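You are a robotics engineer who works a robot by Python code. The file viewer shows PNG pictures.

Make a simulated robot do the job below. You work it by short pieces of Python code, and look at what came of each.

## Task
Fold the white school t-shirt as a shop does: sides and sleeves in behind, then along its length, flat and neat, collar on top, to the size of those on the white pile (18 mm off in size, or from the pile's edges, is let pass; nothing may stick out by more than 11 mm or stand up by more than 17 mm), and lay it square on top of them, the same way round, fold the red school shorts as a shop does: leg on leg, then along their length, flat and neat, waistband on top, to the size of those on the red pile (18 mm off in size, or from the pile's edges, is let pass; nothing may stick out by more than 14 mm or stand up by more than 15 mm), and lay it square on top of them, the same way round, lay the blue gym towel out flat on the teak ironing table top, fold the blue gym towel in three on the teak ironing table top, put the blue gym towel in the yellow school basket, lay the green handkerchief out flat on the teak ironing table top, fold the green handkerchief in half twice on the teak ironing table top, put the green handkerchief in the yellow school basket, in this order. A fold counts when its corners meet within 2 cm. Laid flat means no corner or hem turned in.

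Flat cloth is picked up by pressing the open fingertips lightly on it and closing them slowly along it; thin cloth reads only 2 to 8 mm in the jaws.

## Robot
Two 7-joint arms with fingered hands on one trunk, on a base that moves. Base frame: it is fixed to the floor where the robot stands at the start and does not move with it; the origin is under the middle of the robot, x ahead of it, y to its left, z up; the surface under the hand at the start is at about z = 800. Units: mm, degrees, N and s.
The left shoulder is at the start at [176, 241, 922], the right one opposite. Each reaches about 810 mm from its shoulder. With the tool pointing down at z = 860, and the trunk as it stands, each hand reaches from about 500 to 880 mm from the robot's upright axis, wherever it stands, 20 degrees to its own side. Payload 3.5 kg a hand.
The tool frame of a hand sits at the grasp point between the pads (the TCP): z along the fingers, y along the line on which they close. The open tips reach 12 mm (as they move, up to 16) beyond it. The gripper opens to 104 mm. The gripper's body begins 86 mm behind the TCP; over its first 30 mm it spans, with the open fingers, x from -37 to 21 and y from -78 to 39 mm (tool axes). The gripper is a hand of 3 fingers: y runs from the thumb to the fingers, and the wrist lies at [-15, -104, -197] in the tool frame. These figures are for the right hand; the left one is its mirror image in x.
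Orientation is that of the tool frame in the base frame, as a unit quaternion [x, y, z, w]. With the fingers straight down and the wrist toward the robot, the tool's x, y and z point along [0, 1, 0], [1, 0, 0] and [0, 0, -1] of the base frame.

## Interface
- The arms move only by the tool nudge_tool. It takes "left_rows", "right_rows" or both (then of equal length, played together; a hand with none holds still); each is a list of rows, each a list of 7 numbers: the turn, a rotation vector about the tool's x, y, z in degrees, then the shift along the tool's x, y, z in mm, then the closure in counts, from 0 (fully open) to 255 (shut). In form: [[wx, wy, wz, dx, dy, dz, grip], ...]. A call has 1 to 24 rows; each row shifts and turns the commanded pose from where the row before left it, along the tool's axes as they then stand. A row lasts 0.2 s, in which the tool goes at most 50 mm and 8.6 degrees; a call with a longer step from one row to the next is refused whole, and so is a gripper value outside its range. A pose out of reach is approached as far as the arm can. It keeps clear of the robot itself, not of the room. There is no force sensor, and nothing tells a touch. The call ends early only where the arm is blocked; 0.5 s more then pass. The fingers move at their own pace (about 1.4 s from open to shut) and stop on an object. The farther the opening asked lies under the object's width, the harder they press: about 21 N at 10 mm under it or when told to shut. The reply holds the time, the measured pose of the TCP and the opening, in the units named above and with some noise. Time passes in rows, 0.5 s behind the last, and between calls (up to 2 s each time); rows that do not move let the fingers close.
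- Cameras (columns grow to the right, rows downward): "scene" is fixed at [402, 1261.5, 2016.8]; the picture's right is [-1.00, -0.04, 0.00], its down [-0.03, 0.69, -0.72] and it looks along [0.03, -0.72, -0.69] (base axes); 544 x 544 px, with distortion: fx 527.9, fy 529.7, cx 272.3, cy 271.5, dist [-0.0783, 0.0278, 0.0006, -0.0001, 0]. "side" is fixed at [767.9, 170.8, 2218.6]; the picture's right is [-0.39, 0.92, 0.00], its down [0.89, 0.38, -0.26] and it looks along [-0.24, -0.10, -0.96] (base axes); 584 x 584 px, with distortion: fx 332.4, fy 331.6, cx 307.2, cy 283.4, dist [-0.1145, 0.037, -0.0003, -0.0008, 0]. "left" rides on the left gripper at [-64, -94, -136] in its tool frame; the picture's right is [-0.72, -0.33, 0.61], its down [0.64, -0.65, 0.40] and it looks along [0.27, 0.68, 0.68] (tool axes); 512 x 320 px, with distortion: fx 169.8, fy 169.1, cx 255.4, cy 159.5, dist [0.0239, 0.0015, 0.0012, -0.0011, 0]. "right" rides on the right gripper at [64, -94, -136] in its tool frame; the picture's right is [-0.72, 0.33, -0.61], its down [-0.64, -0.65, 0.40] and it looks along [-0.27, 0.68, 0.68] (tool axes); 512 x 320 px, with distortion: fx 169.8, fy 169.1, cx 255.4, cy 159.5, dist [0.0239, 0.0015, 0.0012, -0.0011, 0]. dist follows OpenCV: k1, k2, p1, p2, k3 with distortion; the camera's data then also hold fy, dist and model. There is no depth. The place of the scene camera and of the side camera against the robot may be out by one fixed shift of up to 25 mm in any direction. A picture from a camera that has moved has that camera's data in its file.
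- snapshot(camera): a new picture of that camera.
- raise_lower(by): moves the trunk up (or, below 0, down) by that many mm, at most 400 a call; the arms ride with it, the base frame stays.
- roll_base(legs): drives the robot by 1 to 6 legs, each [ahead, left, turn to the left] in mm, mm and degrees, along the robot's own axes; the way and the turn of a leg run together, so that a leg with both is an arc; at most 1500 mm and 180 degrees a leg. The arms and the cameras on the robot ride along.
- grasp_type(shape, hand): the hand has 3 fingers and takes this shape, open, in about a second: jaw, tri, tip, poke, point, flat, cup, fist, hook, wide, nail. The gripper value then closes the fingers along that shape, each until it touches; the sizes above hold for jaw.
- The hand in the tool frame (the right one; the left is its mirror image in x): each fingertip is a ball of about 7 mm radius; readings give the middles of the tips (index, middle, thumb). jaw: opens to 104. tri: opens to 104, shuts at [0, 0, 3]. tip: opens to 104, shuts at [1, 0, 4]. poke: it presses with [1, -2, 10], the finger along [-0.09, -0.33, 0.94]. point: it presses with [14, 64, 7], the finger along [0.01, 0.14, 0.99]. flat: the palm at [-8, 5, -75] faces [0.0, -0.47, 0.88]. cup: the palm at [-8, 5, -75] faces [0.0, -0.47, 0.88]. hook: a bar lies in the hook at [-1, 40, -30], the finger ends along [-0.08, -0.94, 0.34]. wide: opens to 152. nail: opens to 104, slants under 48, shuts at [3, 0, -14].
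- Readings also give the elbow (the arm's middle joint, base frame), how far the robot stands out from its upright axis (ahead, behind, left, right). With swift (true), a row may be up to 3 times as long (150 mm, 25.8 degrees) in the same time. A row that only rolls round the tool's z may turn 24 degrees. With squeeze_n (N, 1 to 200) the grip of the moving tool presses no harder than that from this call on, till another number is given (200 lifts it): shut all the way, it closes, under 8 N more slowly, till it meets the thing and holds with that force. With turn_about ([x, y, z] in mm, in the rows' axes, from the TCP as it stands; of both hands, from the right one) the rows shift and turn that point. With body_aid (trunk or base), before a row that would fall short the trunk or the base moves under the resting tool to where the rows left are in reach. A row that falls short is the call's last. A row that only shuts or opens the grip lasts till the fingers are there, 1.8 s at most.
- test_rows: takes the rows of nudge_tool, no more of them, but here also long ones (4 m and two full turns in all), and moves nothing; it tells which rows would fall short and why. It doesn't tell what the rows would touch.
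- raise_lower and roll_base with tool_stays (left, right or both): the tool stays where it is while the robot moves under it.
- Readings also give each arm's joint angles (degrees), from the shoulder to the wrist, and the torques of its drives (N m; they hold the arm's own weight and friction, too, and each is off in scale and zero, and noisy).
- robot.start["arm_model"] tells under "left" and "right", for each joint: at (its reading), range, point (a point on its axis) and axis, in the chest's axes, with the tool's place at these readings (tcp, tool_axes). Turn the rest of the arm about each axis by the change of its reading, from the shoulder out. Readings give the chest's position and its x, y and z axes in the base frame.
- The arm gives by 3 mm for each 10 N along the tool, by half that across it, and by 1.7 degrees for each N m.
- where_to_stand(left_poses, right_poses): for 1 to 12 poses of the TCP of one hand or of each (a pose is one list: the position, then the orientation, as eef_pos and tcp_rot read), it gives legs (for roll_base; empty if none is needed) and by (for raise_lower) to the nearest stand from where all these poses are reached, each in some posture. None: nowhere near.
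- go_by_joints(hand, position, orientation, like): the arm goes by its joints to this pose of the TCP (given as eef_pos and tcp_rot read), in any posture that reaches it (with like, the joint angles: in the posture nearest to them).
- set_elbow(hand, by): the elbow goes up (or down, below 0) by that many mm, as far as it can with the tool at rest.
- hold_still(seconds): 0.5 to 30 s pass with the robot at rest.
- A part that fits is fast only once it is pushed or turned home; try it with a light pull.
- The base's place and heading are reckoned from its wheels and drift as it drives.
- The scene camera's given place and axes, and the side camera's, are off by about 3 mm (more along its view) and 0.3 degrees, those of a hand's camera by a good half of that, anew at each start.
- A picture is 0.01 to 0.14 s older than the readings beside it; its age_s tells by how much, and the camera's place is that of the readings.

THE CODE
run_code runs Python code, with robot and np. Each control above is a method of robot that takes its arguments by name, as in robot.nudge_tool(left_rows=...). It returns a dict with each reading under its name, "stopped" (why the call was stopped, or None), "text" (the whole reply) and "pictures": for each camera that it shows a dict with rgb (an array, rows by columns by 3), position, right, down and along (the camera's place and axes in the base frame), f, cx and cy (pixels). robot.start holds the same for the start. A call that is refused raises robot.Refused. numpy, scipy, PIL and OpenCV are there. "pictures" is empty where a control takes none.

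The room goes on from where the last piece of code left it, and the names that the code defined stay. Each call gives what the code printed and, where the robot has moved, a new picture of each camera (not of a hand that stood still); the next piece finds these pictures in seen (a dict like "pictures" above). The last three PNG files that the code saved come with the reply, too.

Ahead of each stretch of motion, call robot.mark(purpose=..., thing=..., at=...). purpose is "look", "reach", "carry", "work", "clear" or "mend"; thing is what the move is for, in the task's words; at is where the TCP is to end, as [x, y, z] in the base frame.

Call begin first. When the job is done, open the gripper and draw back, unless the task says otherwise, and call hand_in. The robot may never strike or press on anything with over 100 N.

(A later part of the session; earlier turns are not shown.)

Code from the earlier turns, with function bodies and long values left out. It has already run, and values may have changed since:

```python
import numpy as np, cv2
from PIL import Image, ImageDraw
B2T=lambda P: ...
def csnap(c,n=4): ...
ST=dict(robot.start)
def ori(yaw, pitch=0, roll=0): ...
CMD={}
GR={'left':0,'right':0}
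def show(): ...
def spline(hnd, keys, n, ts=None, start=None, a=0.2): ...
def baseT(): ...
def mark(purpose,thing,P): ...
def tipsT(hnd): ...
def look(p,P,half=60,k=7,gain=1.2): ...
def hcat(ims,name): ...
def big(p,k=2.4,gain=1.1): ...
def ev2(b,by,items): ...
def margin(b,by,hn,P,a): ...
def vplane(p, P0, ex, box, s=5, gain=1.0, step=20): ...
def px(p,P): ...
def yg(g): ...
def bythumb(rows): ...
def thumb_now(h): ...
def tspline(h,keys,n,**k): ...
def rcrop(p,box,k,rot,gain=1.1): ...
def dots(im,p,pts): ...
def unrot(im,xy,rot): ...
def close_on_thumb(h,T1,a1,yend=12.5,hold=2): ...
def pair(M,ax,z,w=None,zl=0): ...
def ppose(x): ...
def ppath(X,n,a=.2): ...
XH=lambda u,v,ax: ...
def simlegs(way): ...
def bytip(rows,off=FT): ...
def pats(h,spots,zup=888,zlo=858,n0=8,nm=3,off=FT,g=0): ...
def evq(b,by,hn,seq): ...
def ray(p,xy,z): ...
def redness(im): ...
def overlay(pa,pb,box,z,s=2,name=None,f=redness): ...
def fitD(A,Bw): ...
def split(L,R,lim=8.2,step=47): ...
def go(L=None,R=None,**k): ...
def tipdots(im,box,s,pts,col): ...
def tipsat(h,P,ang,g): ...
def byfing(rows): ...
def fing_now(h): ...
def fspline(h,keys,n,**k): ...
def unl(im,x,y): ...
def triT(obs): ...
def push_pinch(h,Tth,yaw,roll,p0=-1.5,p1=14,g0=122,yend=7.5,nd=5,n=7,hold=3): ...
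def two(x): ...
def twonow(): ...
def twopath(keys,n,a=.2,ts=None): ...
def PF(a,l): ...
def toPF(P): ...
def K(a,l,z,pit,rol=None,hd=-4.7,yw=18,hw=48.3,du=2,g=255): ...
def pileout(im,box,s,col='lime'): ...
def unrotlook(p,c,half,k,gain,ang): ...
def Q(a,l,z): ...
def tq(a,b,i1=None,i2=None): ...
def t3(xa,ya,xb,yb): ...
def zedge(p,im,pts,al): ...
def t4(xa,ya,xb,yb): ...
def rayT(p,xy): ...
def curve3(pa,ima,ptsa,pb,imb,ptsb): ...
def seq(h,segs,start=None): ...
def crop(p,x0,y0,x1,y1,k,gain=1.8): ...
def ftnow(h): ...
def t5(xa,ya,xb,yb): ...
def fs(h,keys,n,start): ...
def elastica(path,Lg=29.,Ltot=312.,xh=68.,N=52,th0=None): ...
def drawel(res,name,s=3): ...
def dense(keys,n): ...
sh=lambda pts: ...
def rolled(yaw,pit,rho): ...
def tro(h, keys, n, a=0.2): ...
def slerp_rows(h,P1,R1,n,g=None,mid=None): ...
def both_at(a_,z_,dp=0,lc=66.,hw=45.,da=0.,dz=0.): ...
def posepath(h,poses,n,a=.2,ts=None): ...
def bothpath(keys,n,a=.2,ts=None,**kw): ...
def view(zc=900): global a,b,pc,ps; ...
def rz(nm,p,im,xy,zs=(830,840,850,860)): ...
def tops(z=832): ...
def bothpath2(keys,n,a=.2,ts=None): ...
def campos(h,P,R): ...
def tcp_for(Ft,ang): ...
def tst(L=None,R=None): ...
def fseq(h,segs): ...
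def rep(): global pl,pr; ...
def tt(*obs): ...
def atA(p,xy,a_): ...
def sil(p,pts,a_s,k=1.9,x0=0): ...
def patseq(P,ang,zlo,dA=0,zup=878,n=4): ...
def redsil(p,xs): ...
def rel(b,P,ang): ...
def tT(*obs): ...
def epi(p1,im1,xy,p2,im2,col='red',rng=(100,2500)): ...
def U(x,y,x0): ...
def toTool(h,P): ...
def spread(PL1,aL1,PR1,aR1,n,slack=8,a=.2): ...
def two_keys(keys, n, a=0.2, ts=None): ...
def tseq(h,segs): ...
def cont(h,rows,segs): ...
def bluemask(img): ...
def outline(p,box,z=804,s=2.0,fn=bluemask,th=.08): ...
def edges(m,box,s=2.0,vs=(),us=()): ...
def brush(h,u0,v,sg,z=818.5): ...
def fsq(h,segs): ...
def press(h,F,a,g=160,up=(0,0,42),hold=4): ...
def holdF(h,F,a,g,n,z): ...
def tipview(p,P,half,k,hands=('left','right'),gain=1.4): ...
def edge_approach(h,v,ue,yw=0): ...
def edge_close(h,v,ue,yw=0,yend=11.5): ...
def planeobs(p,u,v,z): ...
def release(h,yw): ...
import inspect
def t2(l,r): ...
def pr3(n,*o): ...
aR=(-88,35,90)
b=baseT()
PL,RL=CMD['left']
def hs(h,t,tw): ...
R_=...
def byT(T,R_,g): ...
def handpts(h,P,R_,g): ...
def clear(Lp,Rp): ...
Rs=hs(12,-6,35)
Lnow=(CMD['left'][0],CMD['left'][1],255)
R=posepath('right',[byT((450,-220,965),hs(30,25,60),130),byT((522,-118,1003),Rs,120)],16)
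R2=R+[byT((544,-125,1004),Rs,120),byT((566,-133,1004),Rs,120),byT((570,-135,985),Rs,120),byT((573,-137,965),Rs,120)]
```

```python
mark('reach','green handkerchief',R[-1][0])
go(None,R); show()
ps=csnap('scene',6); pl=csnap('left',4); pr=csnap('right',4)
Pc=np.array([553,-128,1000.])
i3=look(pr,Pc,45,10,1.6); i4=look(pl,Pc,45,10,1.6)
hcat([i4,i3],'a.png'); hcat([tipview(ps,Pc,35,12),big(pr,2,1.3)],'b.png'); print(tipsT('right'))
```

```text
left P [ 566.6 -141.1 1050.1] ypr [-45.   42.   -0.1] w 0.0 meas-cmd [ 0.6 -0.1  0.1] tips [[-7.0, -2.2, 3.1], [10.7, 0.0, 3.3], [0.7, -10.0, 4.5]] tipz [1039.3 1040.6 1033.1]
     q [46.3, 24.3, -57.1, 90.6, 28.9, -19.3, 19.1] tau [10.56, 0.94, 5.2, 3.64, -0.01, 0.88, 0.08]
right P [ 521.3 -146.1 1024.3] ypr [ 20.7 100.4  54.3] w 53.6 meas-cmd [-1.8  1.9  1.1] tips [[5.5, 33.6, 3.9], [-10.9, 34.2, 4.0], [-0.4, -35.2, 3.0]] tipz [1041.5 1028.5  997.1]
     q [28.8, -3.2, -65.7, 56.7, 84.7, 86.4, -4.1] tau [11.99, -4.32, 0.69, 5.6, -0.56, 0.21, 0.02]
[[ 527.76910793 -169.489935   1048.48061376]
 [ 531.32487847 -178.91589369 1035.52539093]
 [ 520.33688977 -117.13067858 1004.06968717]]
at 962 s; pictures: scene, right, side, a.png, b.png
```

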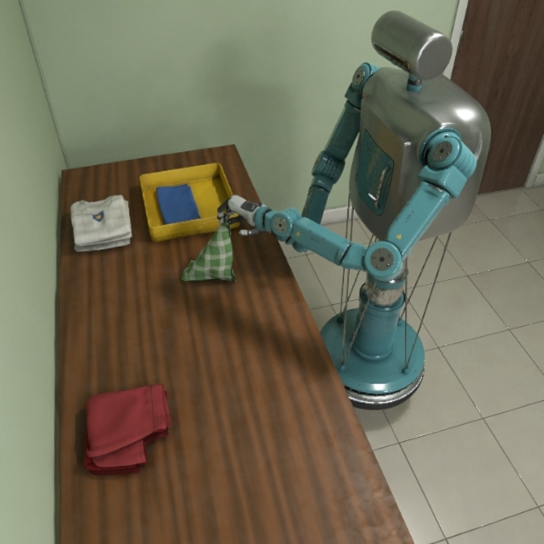

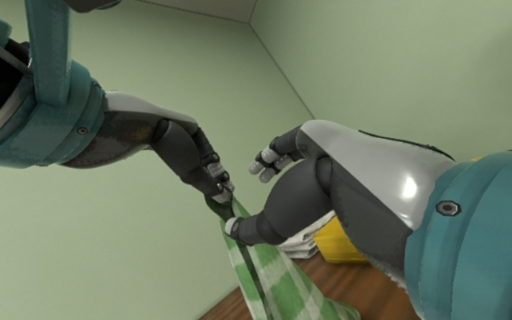

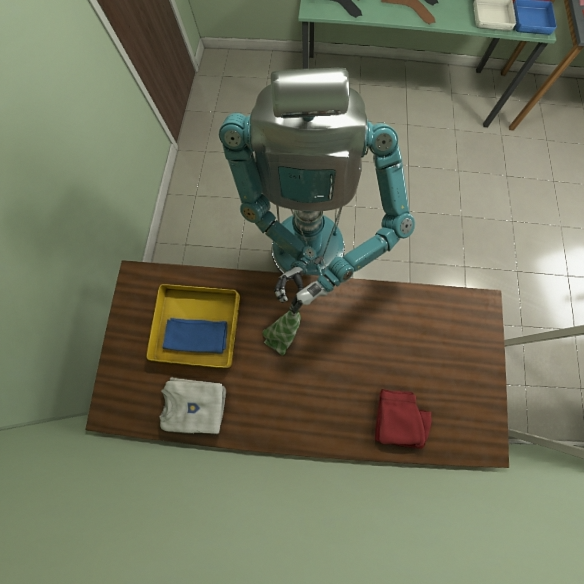

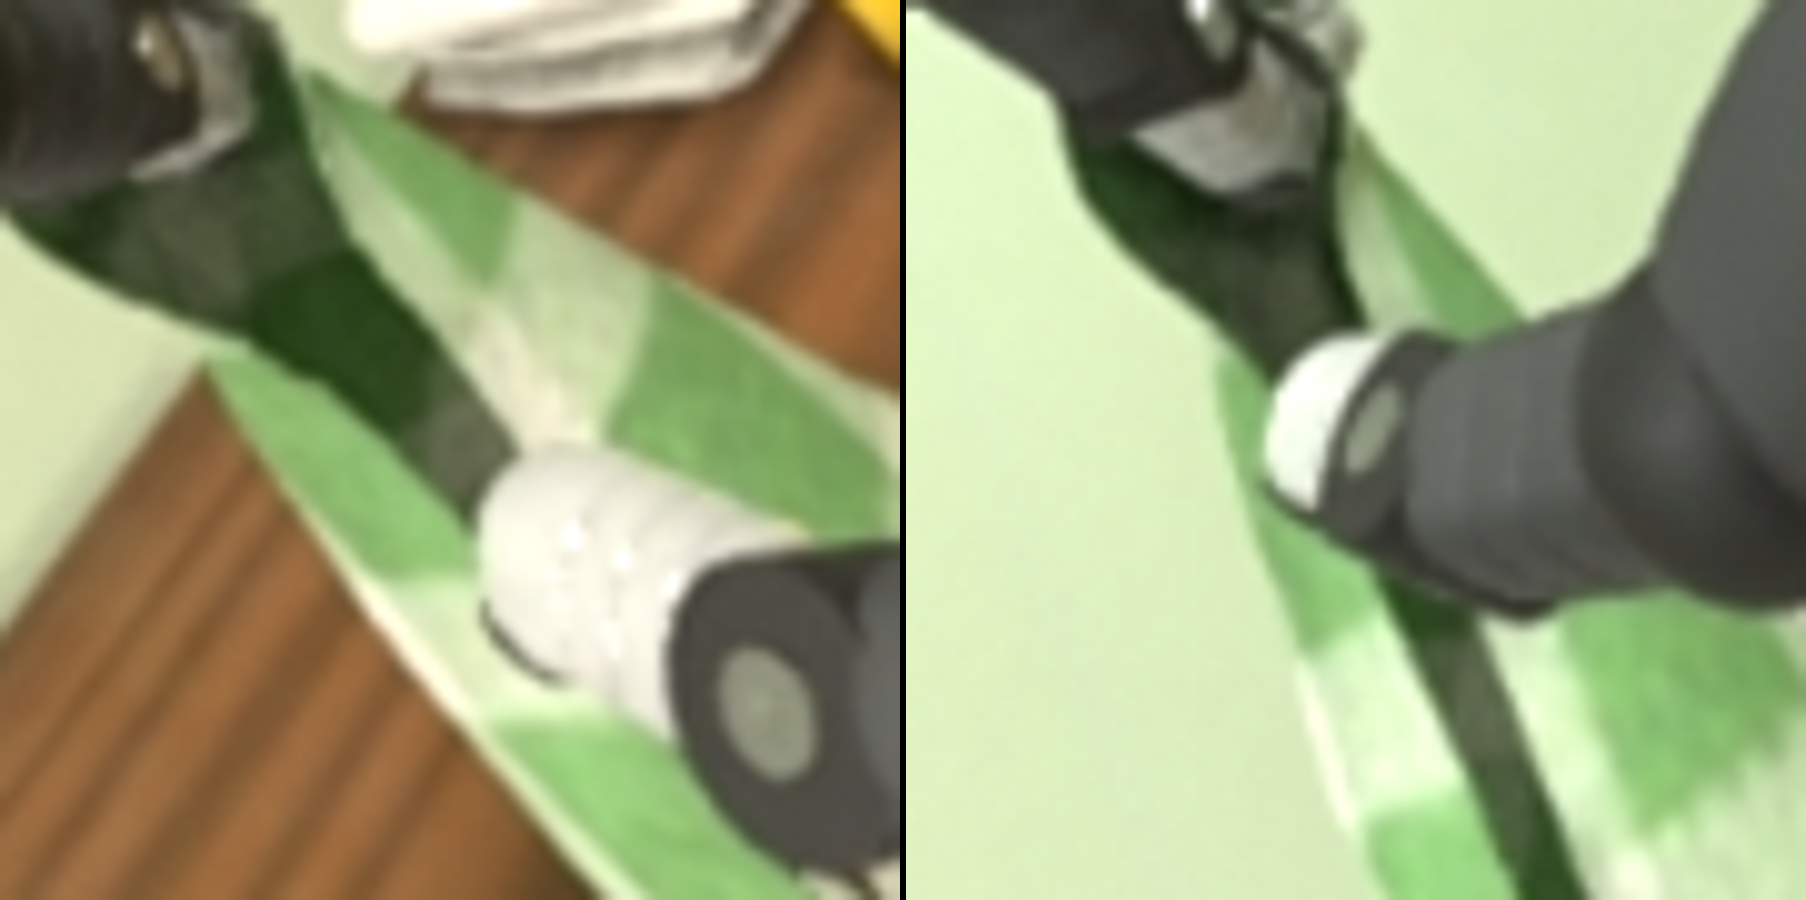

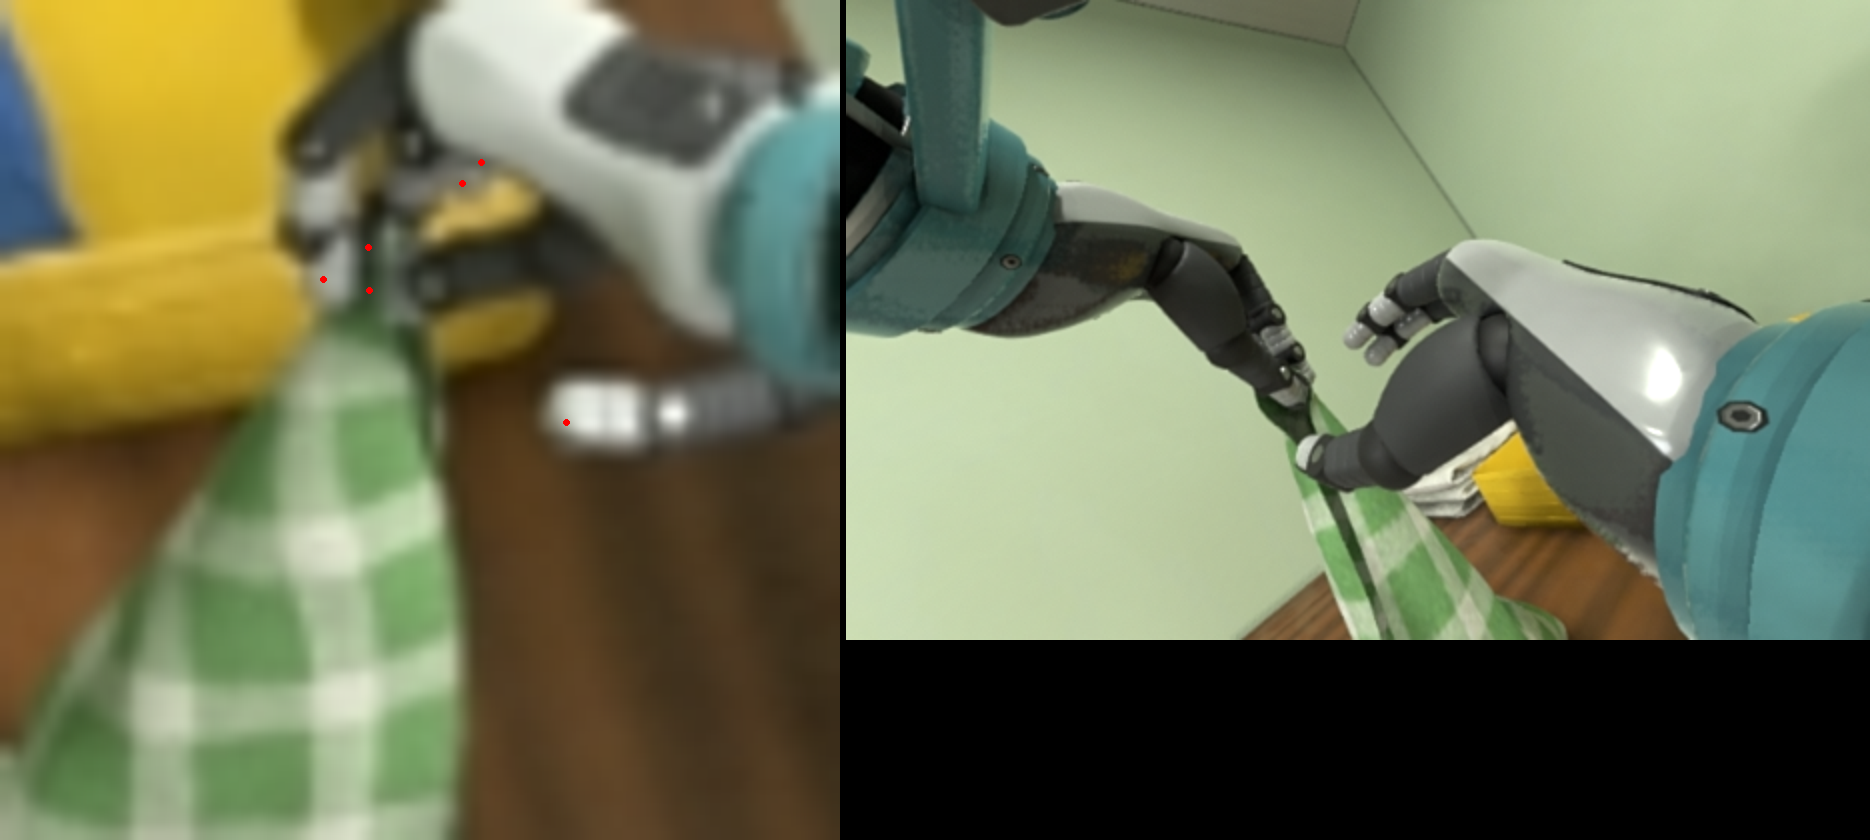

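```python
for xy in [(1250,250),(1285,310),(1330,410)]:
    o,d=rayT(pr,unl(i3,xy[0]-906,xy[1])); o=np.array(o); d=np.array(d); print('R',xy,[np.round(o+d*(u-o[0])/d[0],1) for u in (555,568)])
for xy in [(300,280),(370,360),(450,440)]:
    o,d=rayT(pl,unl(i4,*xy)); o=np.array(o); d=np.array(d); print('L',xy,[np.round(o+d*(u-o[0])/d[0],1) for u in (555,568)])
print('thumb stereo',tT((pl,i4,555,525),(pr,i3,1325-906,420)),tipsT('right')[2])
```

```text
R (1250, 250) [array([ 555. , -128.3, 1008.7]), array([ 568. , -132.7, 1008.7])]
R (1285, 310) [array([ 555. , -128.5, 1008.7]), array([ 568. , -133. , 1008.7])]
R (1330, 410) [array([ 555. , -127.8, 1006.4]), array([ 568. , -132.2, 1006.2])]
L (300, 280) [array([ 555. , -129.2, 1021.7]), array([ 568. , -134.2, 1016.2])]
L (370, 360) [array([ 555. , -128.9, 1011.7]), array([ 568. , -133.9, 1005.2])]
L (450, 440) [array([ 555. , -129.3, 1000.8]), array([ 568. , -134.4,  993.4])]
thumb stereo ([526.7, -118.6, 1006.3], [1.2, 1.2]) [ 520.33688977 -117.13067858 1004.06968717]
at 962 s; pictures: none, as the robot has not moved
```

```python
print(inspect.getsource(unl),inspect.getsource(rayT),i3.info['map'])
im=look(pr,Pc,45,10,1.6); dd=ImageDraw.Draw(im); x0,y0,kk=im.info['map']
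im2=look(pl,Pc,45,10,1.6); dd2=ImageDraw.Draw(im2); x1,y1,_=im2.info['map']
for z in (990,1000,1010,1020,1030):
    x,y=px(pr,np.array([555,-128.7,z])); x=(x+.5-x0)*kk; y=(y+.5-y0)*kk; dd.ellipse([x-4,y-4,x+4,y+4],fill='red'); dd.text((x+8,y),str(z),fill='red'); print(z,x,y)
    x,y=px(pl,np.array([555,-128.7,z])); x=(x+.5-x1)*kk; y=(y+.5-y1)*kk; dd2.ellipse([x-4,y-4,x+4,y+4],fill='red'); dd2.text((x+8,y),str(z),fill='red')
hcat([im2,im],'a.png')
```

```text
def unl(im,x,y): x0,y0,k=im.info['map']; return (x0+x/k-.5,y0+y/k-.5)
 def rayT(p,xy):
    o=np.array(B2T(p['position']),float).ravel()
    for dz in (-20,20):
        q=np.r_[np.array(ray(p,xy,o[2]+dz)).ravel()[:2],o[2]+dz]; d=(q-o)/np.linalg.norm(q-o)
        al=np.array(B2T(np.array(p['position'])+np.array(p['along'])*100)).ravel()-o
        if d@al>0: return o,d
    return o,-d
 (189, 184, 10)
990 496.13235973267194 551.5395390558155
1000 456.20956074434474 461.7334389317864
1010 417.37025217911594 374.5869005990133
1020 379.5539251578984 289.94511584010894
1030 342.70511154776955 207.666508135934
at 962 s; pictures: a.png
```

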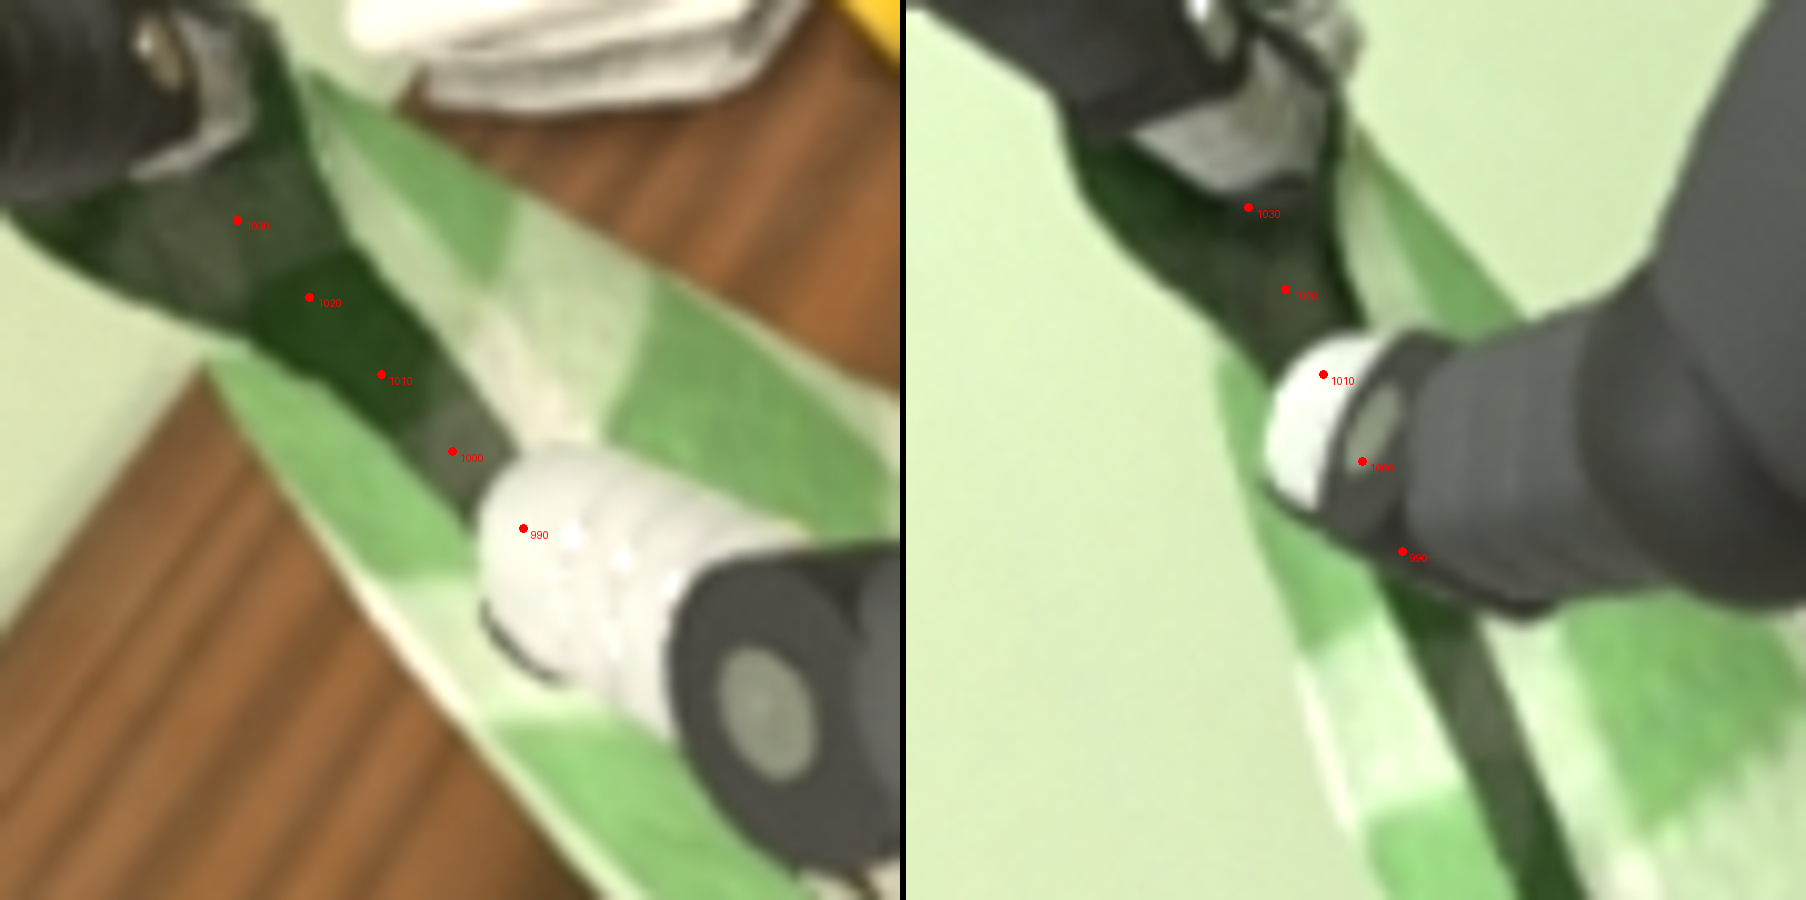

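```python
off=np.array([1.7,-1,-1.5])
R=posepath('right',[byT(np.array(T)+off,Rs,120) for T in [(540,-123.5,1014),(555,-128.7,1015),(568,-133,1012),(572,-135,990)]],10,a=.15)
print(tst(None,R),min(clear(Lnow,r) for r in R))
mark('reach','green handkerchief',R[-1][0])
go(None,R); show()
ps=csnap('scene',6); pl=csnap('left',4); pr=csnap('right',4)
Pc=np.array([560,-133,985.])
i3=look(pr,Pc,56,8,1.6); i4=look(pl,Pc,56,8,1.6)
hcat([i4,i3],'a.png'); hcat([tipview(ps,Pc,35,12),big(pr,2,1.3)],'b.png'); print(tipsT('right'))
```

```text
every row is in reach (14, np.int64(6), np.int64(6))
left P [ 565.4 -140.5 1049.3] ypr [-45.1  41.8  -0. ] w 0.0 meas-cmd [-0.6  0.5 -0.7] tips [[-7.0, -2.2, 3.1], [10.7, 0.0, 3.3], [0.7, -10.0, 4.5]] tipz [1038.5 1039.8 1032.3]
     q [46.3, 24.2, -57.1, 90.6, 28.9, -19.3, 19.1] tau [10.96, 0.7, 5.31, 4.14, -0.04, 0.88, 0.08]
right P [ 573.7 -164.8 1009.6] ypr [ 20.7 100.4  54.3] w 53.6 meas-cmd [-1.1  1.2  0.9] tips [[5.5, 33.6, 3.9], [-10.9, 34.2, 4.0], [-0.4, -35.2, 3.0]] tipz [1026.8 1013.8  982.4]
     q [42.0, -7.2, -81.8, 35.4, 104.5, 89.7, 9.8] tau [16.02, -3.88, 0.54, 3.58, -0.52, 0.66, 0.02]
[[ 580.15773601 -188.18142097 1033.78061376]
 [ 583.71350655 -197.60737966 1020.82539093]
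 [ 572.72551785 -135.82216456  989.36968717]]
at 965 s; pictures: scene, right, side, a.png, b.png
```

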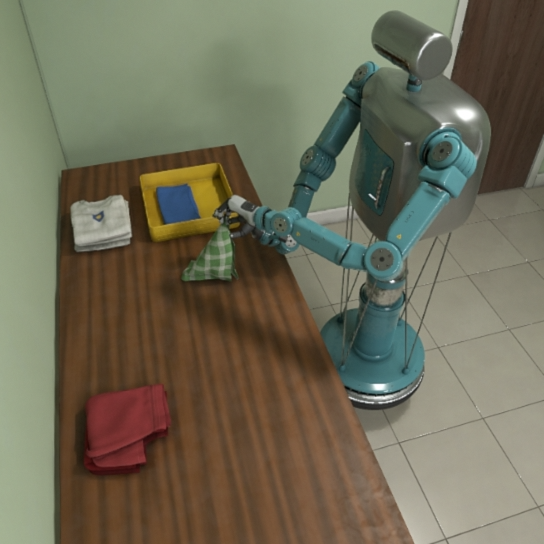

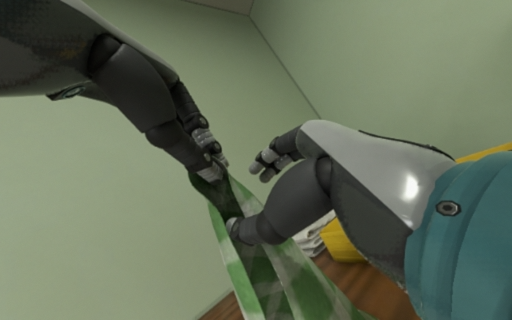

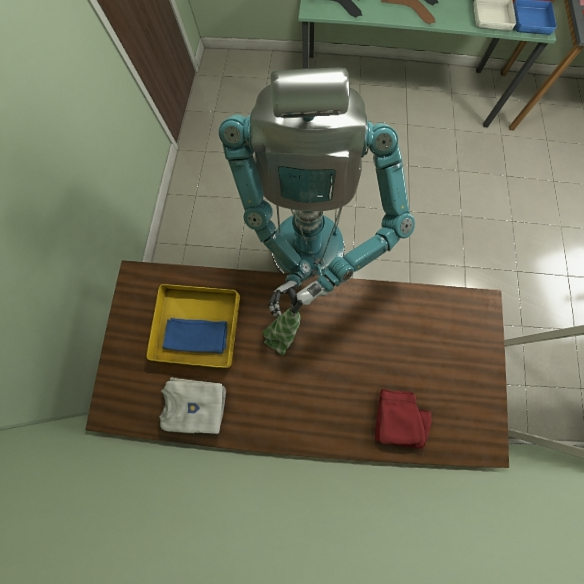

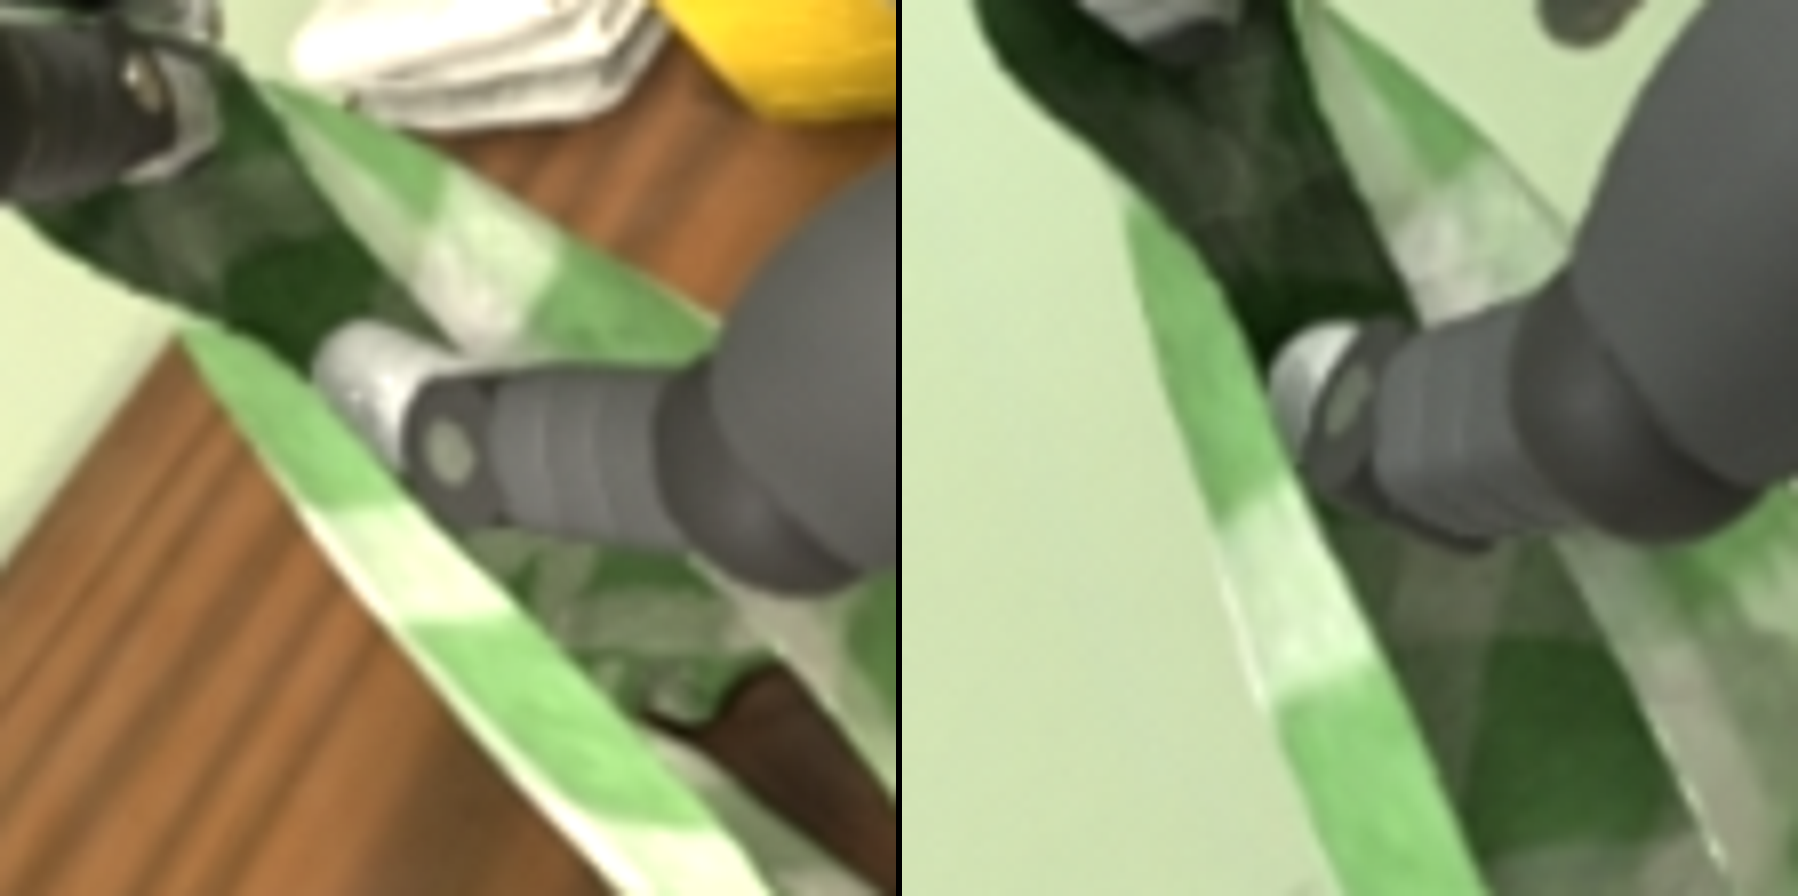

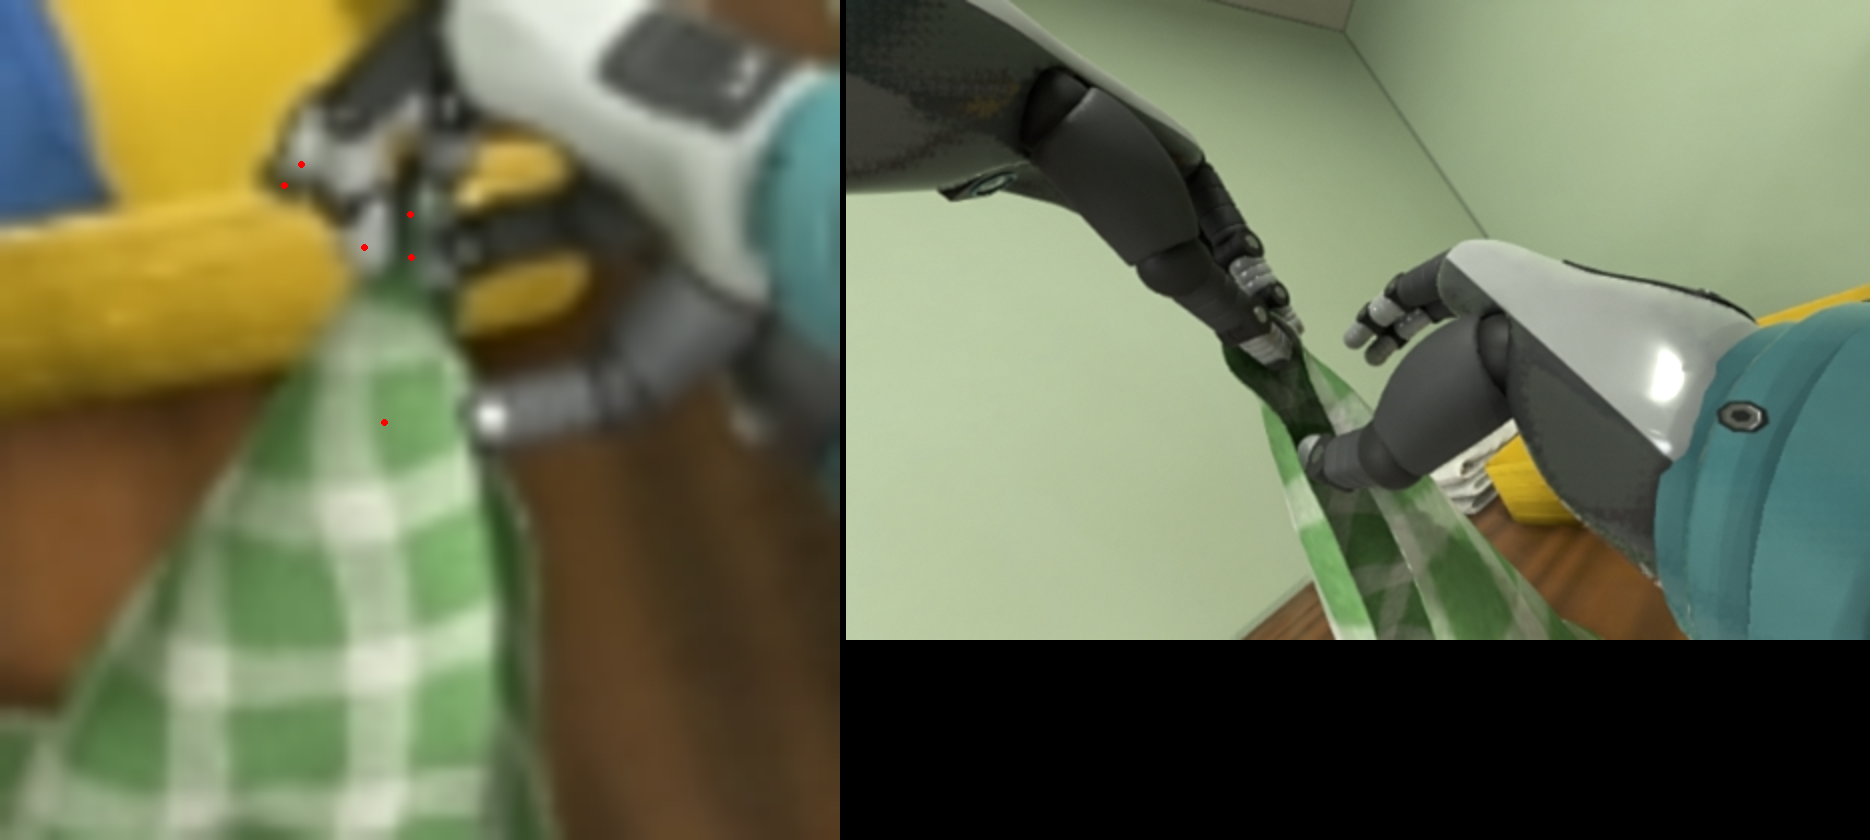

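```python
Tr=np.array([573.7,-136,988.5])
L=spline('left',[(np.array([566,-132,1160.]),(-45,38,0),255)],10,a=.25)
gs=[120,120,120,130,140,150,160,170,180,180]
R=[byT(Tr+[0,-8*t,0],Rs,g) for t,g in zip(np.linspace(.1,1,10),gs)]
print(tst(L,R),min(clear(l,r) for l,r in zip(L,R)))
mark('work','green handkerchief',L[-1][0])
go(L,R); show()
ps=csnap('scene',6); pl=csnap('left',4); pr=csnap('right',4)
Pc=np.array([560,-140,970.])
hcat([tipview(ps,Pc,50,8),big(pr,2,1.3)],'b.png'); hcat([look(pr,Pc,75,6,1.6),big(pl,2,1.4)],'a.png')
```

```text
every row is in reach (32, np.int64(0), np.int64(0))
left P [ 566.1 -131.9 1159.4] ypr [-45.   38.4  -0.1] w 0.0 meas-cmd [ 0.1  0.1 -0.6] tips [[-7.0, -2.2, 3.1], [10.7, 0.0, 3.3], [0.7, -10.0, 4.5]] tipz [1148.6 1149.8 1142.7]
     q [60.4, 28.0, -56.8, 100.2, 39.0, -36.6, 23.4] tau [11.78, 1.06, 6.42, 2.21, -0.25, 0.84, 0.08]
right P [ 571.9 -162.2 1003.5] ypr [ 20.3 100.2  54.4] w 30.9 meas-cmd [-1.4  1.4  2. ] tips [[5.3, 21.3, 3.7], [-10.9, 23.4, 4.5], [0.0, -22.4, 2.8]] tipz [1013.4 1001.5  983.9]
     q [41.7, -9.7, -81.7, 30.3, 104.2, 89.4, 12.3] tau [14.77, -4.21, 0.47, 3.32, -0.53, 0.61, 0.08]
at 968 s; pictures: scene, right, left, side, b.png, a.png
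```

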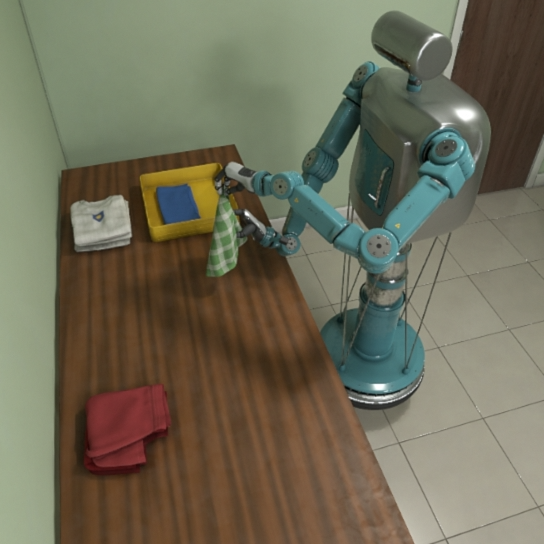

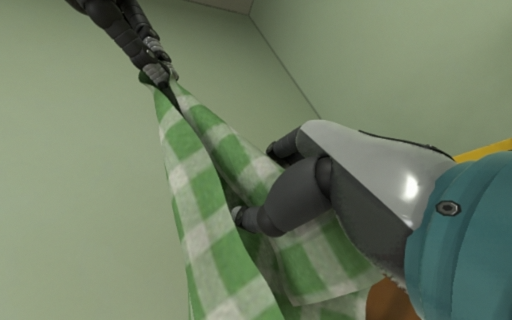

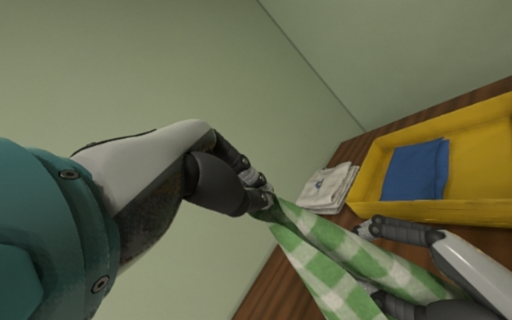

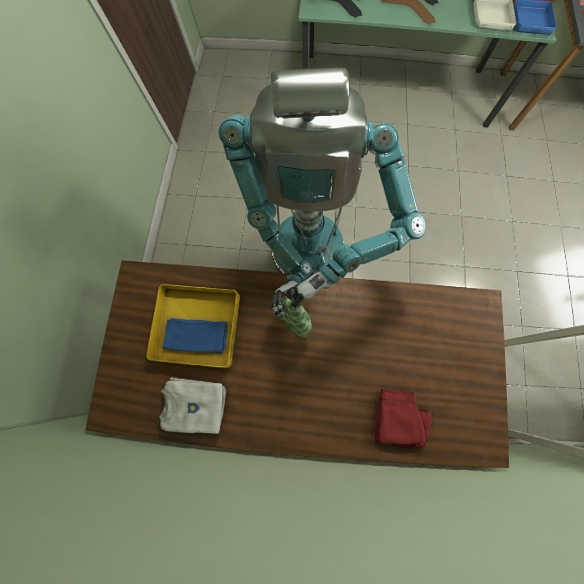

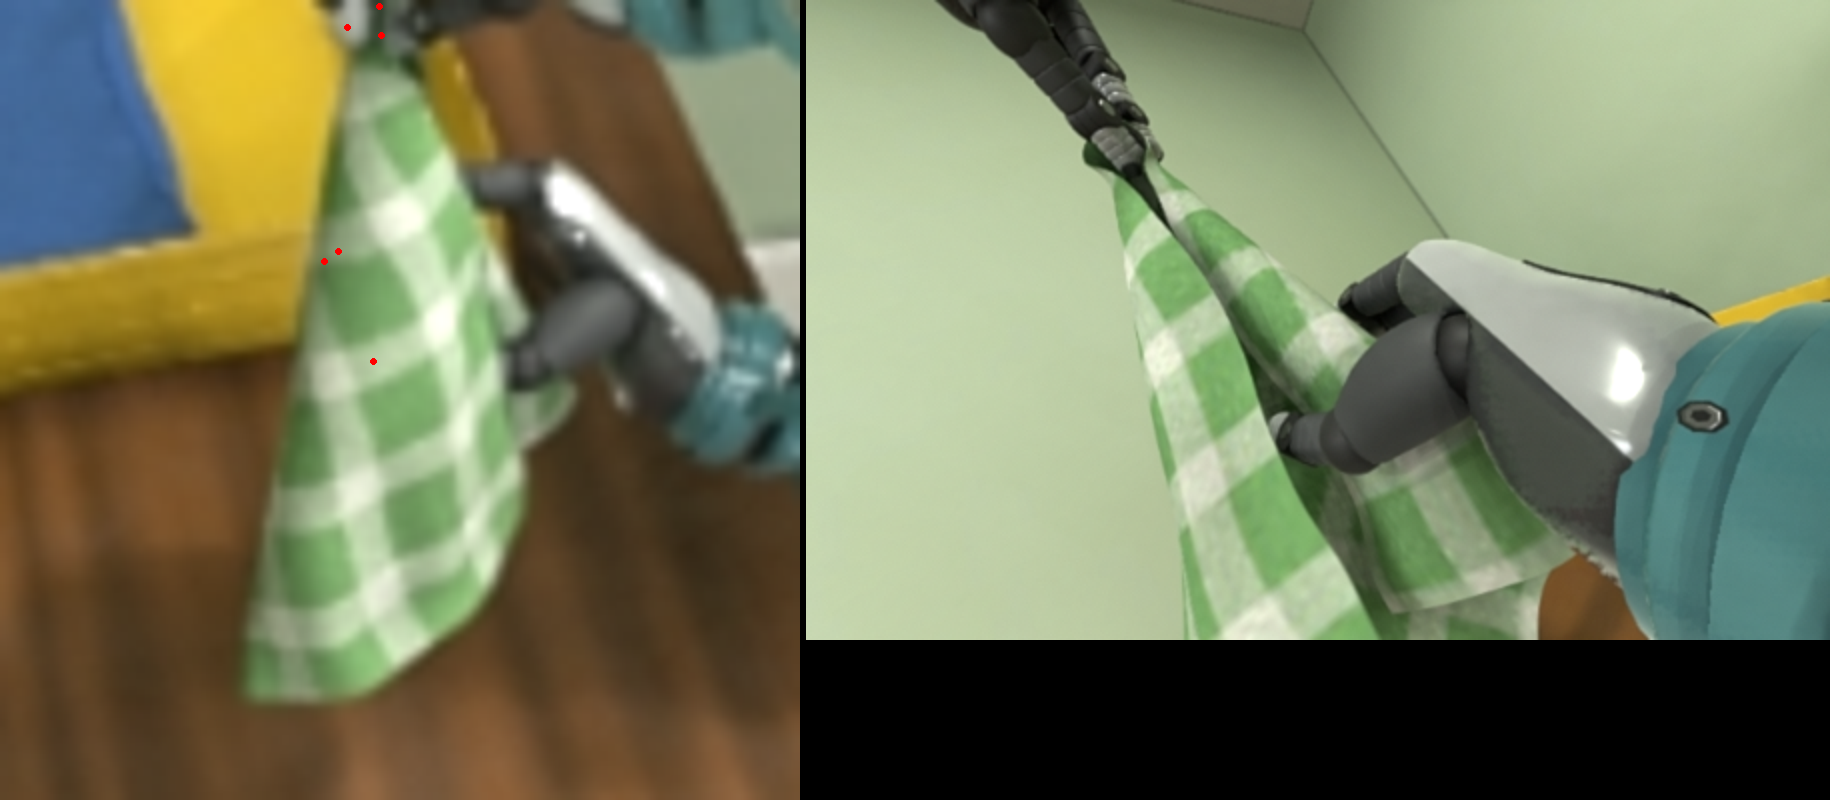

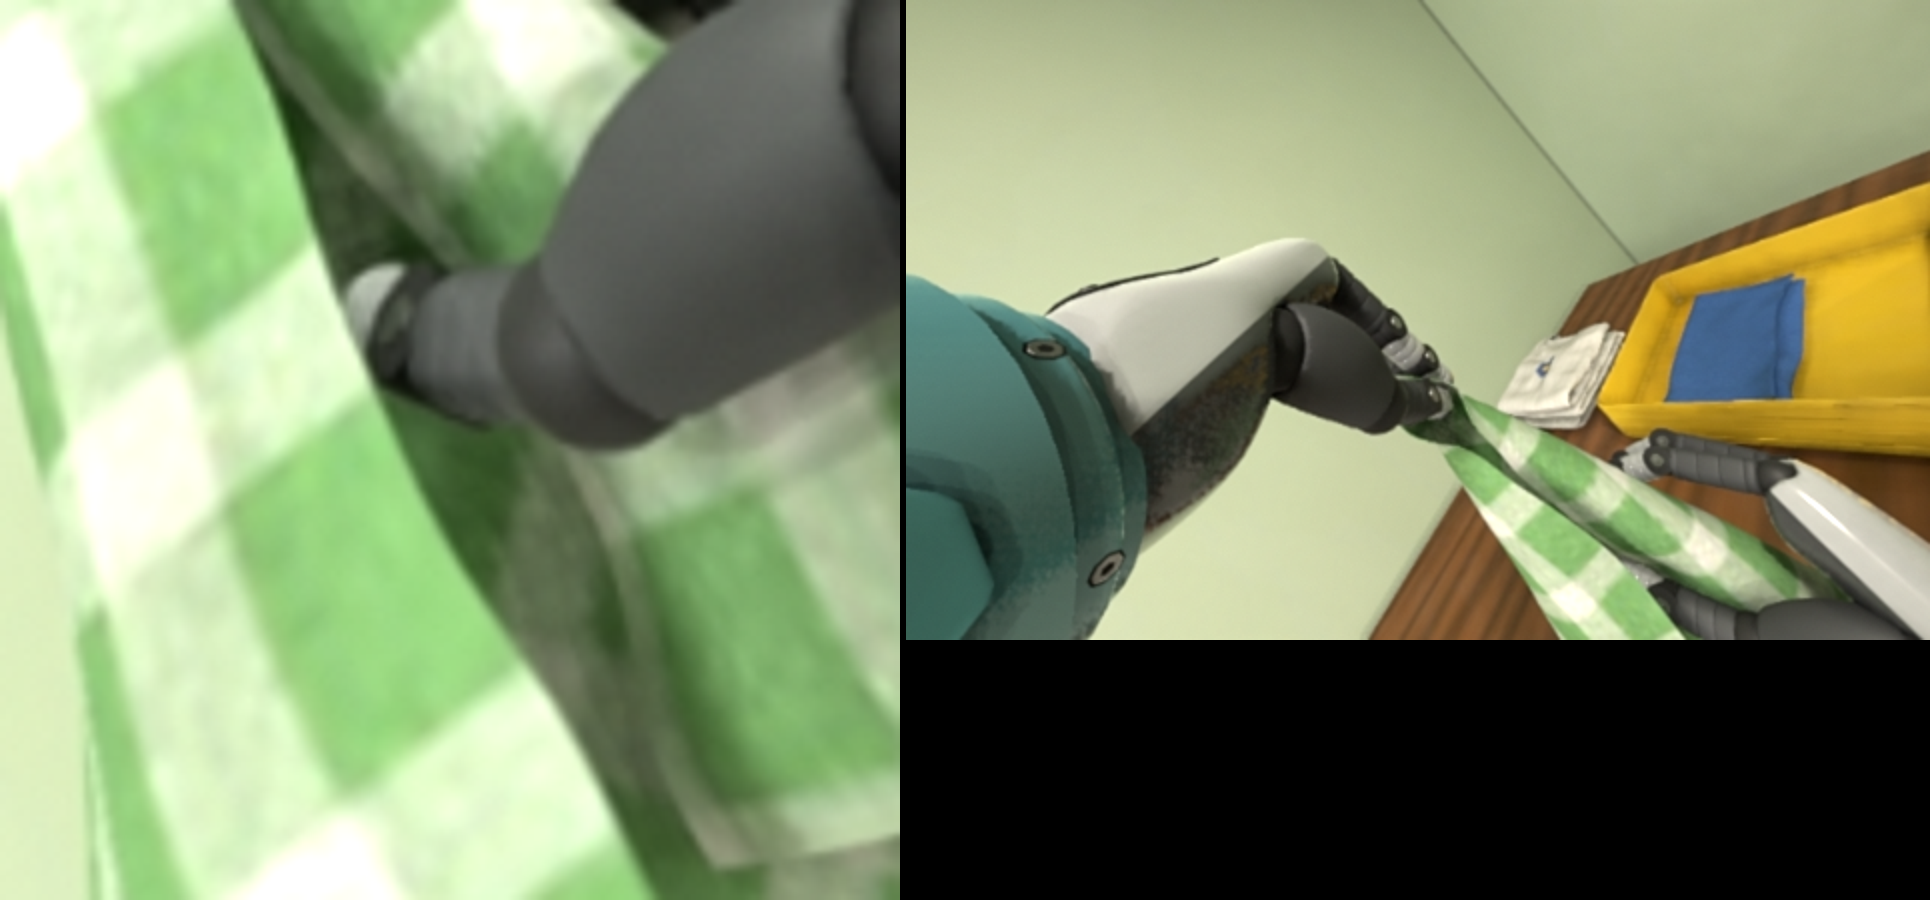

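```python
T0=Tr+[0,-8,0]; Rs2=hs(18,0,35)
R=[byT(T0+[0,-2*i,1*i],Rs,g) for i,g in enumerate([196,212,228,228])]
cm,g0=CMD['right'],GR['right']; CMD['right']=R[-1][:2]; GR['right']=228
R+=posepath('right',[byT((520,-172,1000),Rs2,228)],8,a=.2)
CMD['right']=cm; GR['right']=g0
print(tst(None,R))
mark('work','green handkerchief',R[-1][0])
go(None,R); show()
ps=csnap('scene',6); pl=csnap('left',4); pr=csnap('right',4); pd=csnap('side',4)
Pc=CMD['right'][0]-[0,0,20]
hcat([tipview(ps,Pc,50,8),big(pr,2,1.3)],'b.png'); hcat([look(pr,Pc,75,6,1.6),big(pl,2,1.4)],'a.png')
```

```text
every row is in reach
left P [ 566.  -132.  1159.5] ypr [-45.   38.4  -0.1] w 0.0 meas-cmd [ 0.  -0.  -0.5] tips [[-7.0, -2.2, 3.1], [10.7, 0.0, 3.3], [0.7, -10.0, 4.5]] tipz [1148.7 1149.9 1142.8]
     q [60.4, 28.0, -56.8, 100.2, 39.0, -36.6, 23.5] tau [11.74, 0.68, 6.18, 2.79, -0.27, 0.76, 0.11]
right P [ 518.6 -182.8 1008.8] ypr [18.1 90.  55. ] w 4.9 meas-cmd [-2.1  0.9  0.9] tips [[5.9, 8.7, 3.8], [-11.5, 10.2, 3.4], [0.5, -9.7, 3.4]] tipz [1011.6  998.2  996.6]
     q [36.9, 12.2, -84.6, 72.6, 105.5, 89.7, -6.5] tau [12.76, -1.95, 1.74, 4.34, -0.7, 0.46, 0.11]
at 973 s; pictures: scene, right, side, b.png, a.png
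```

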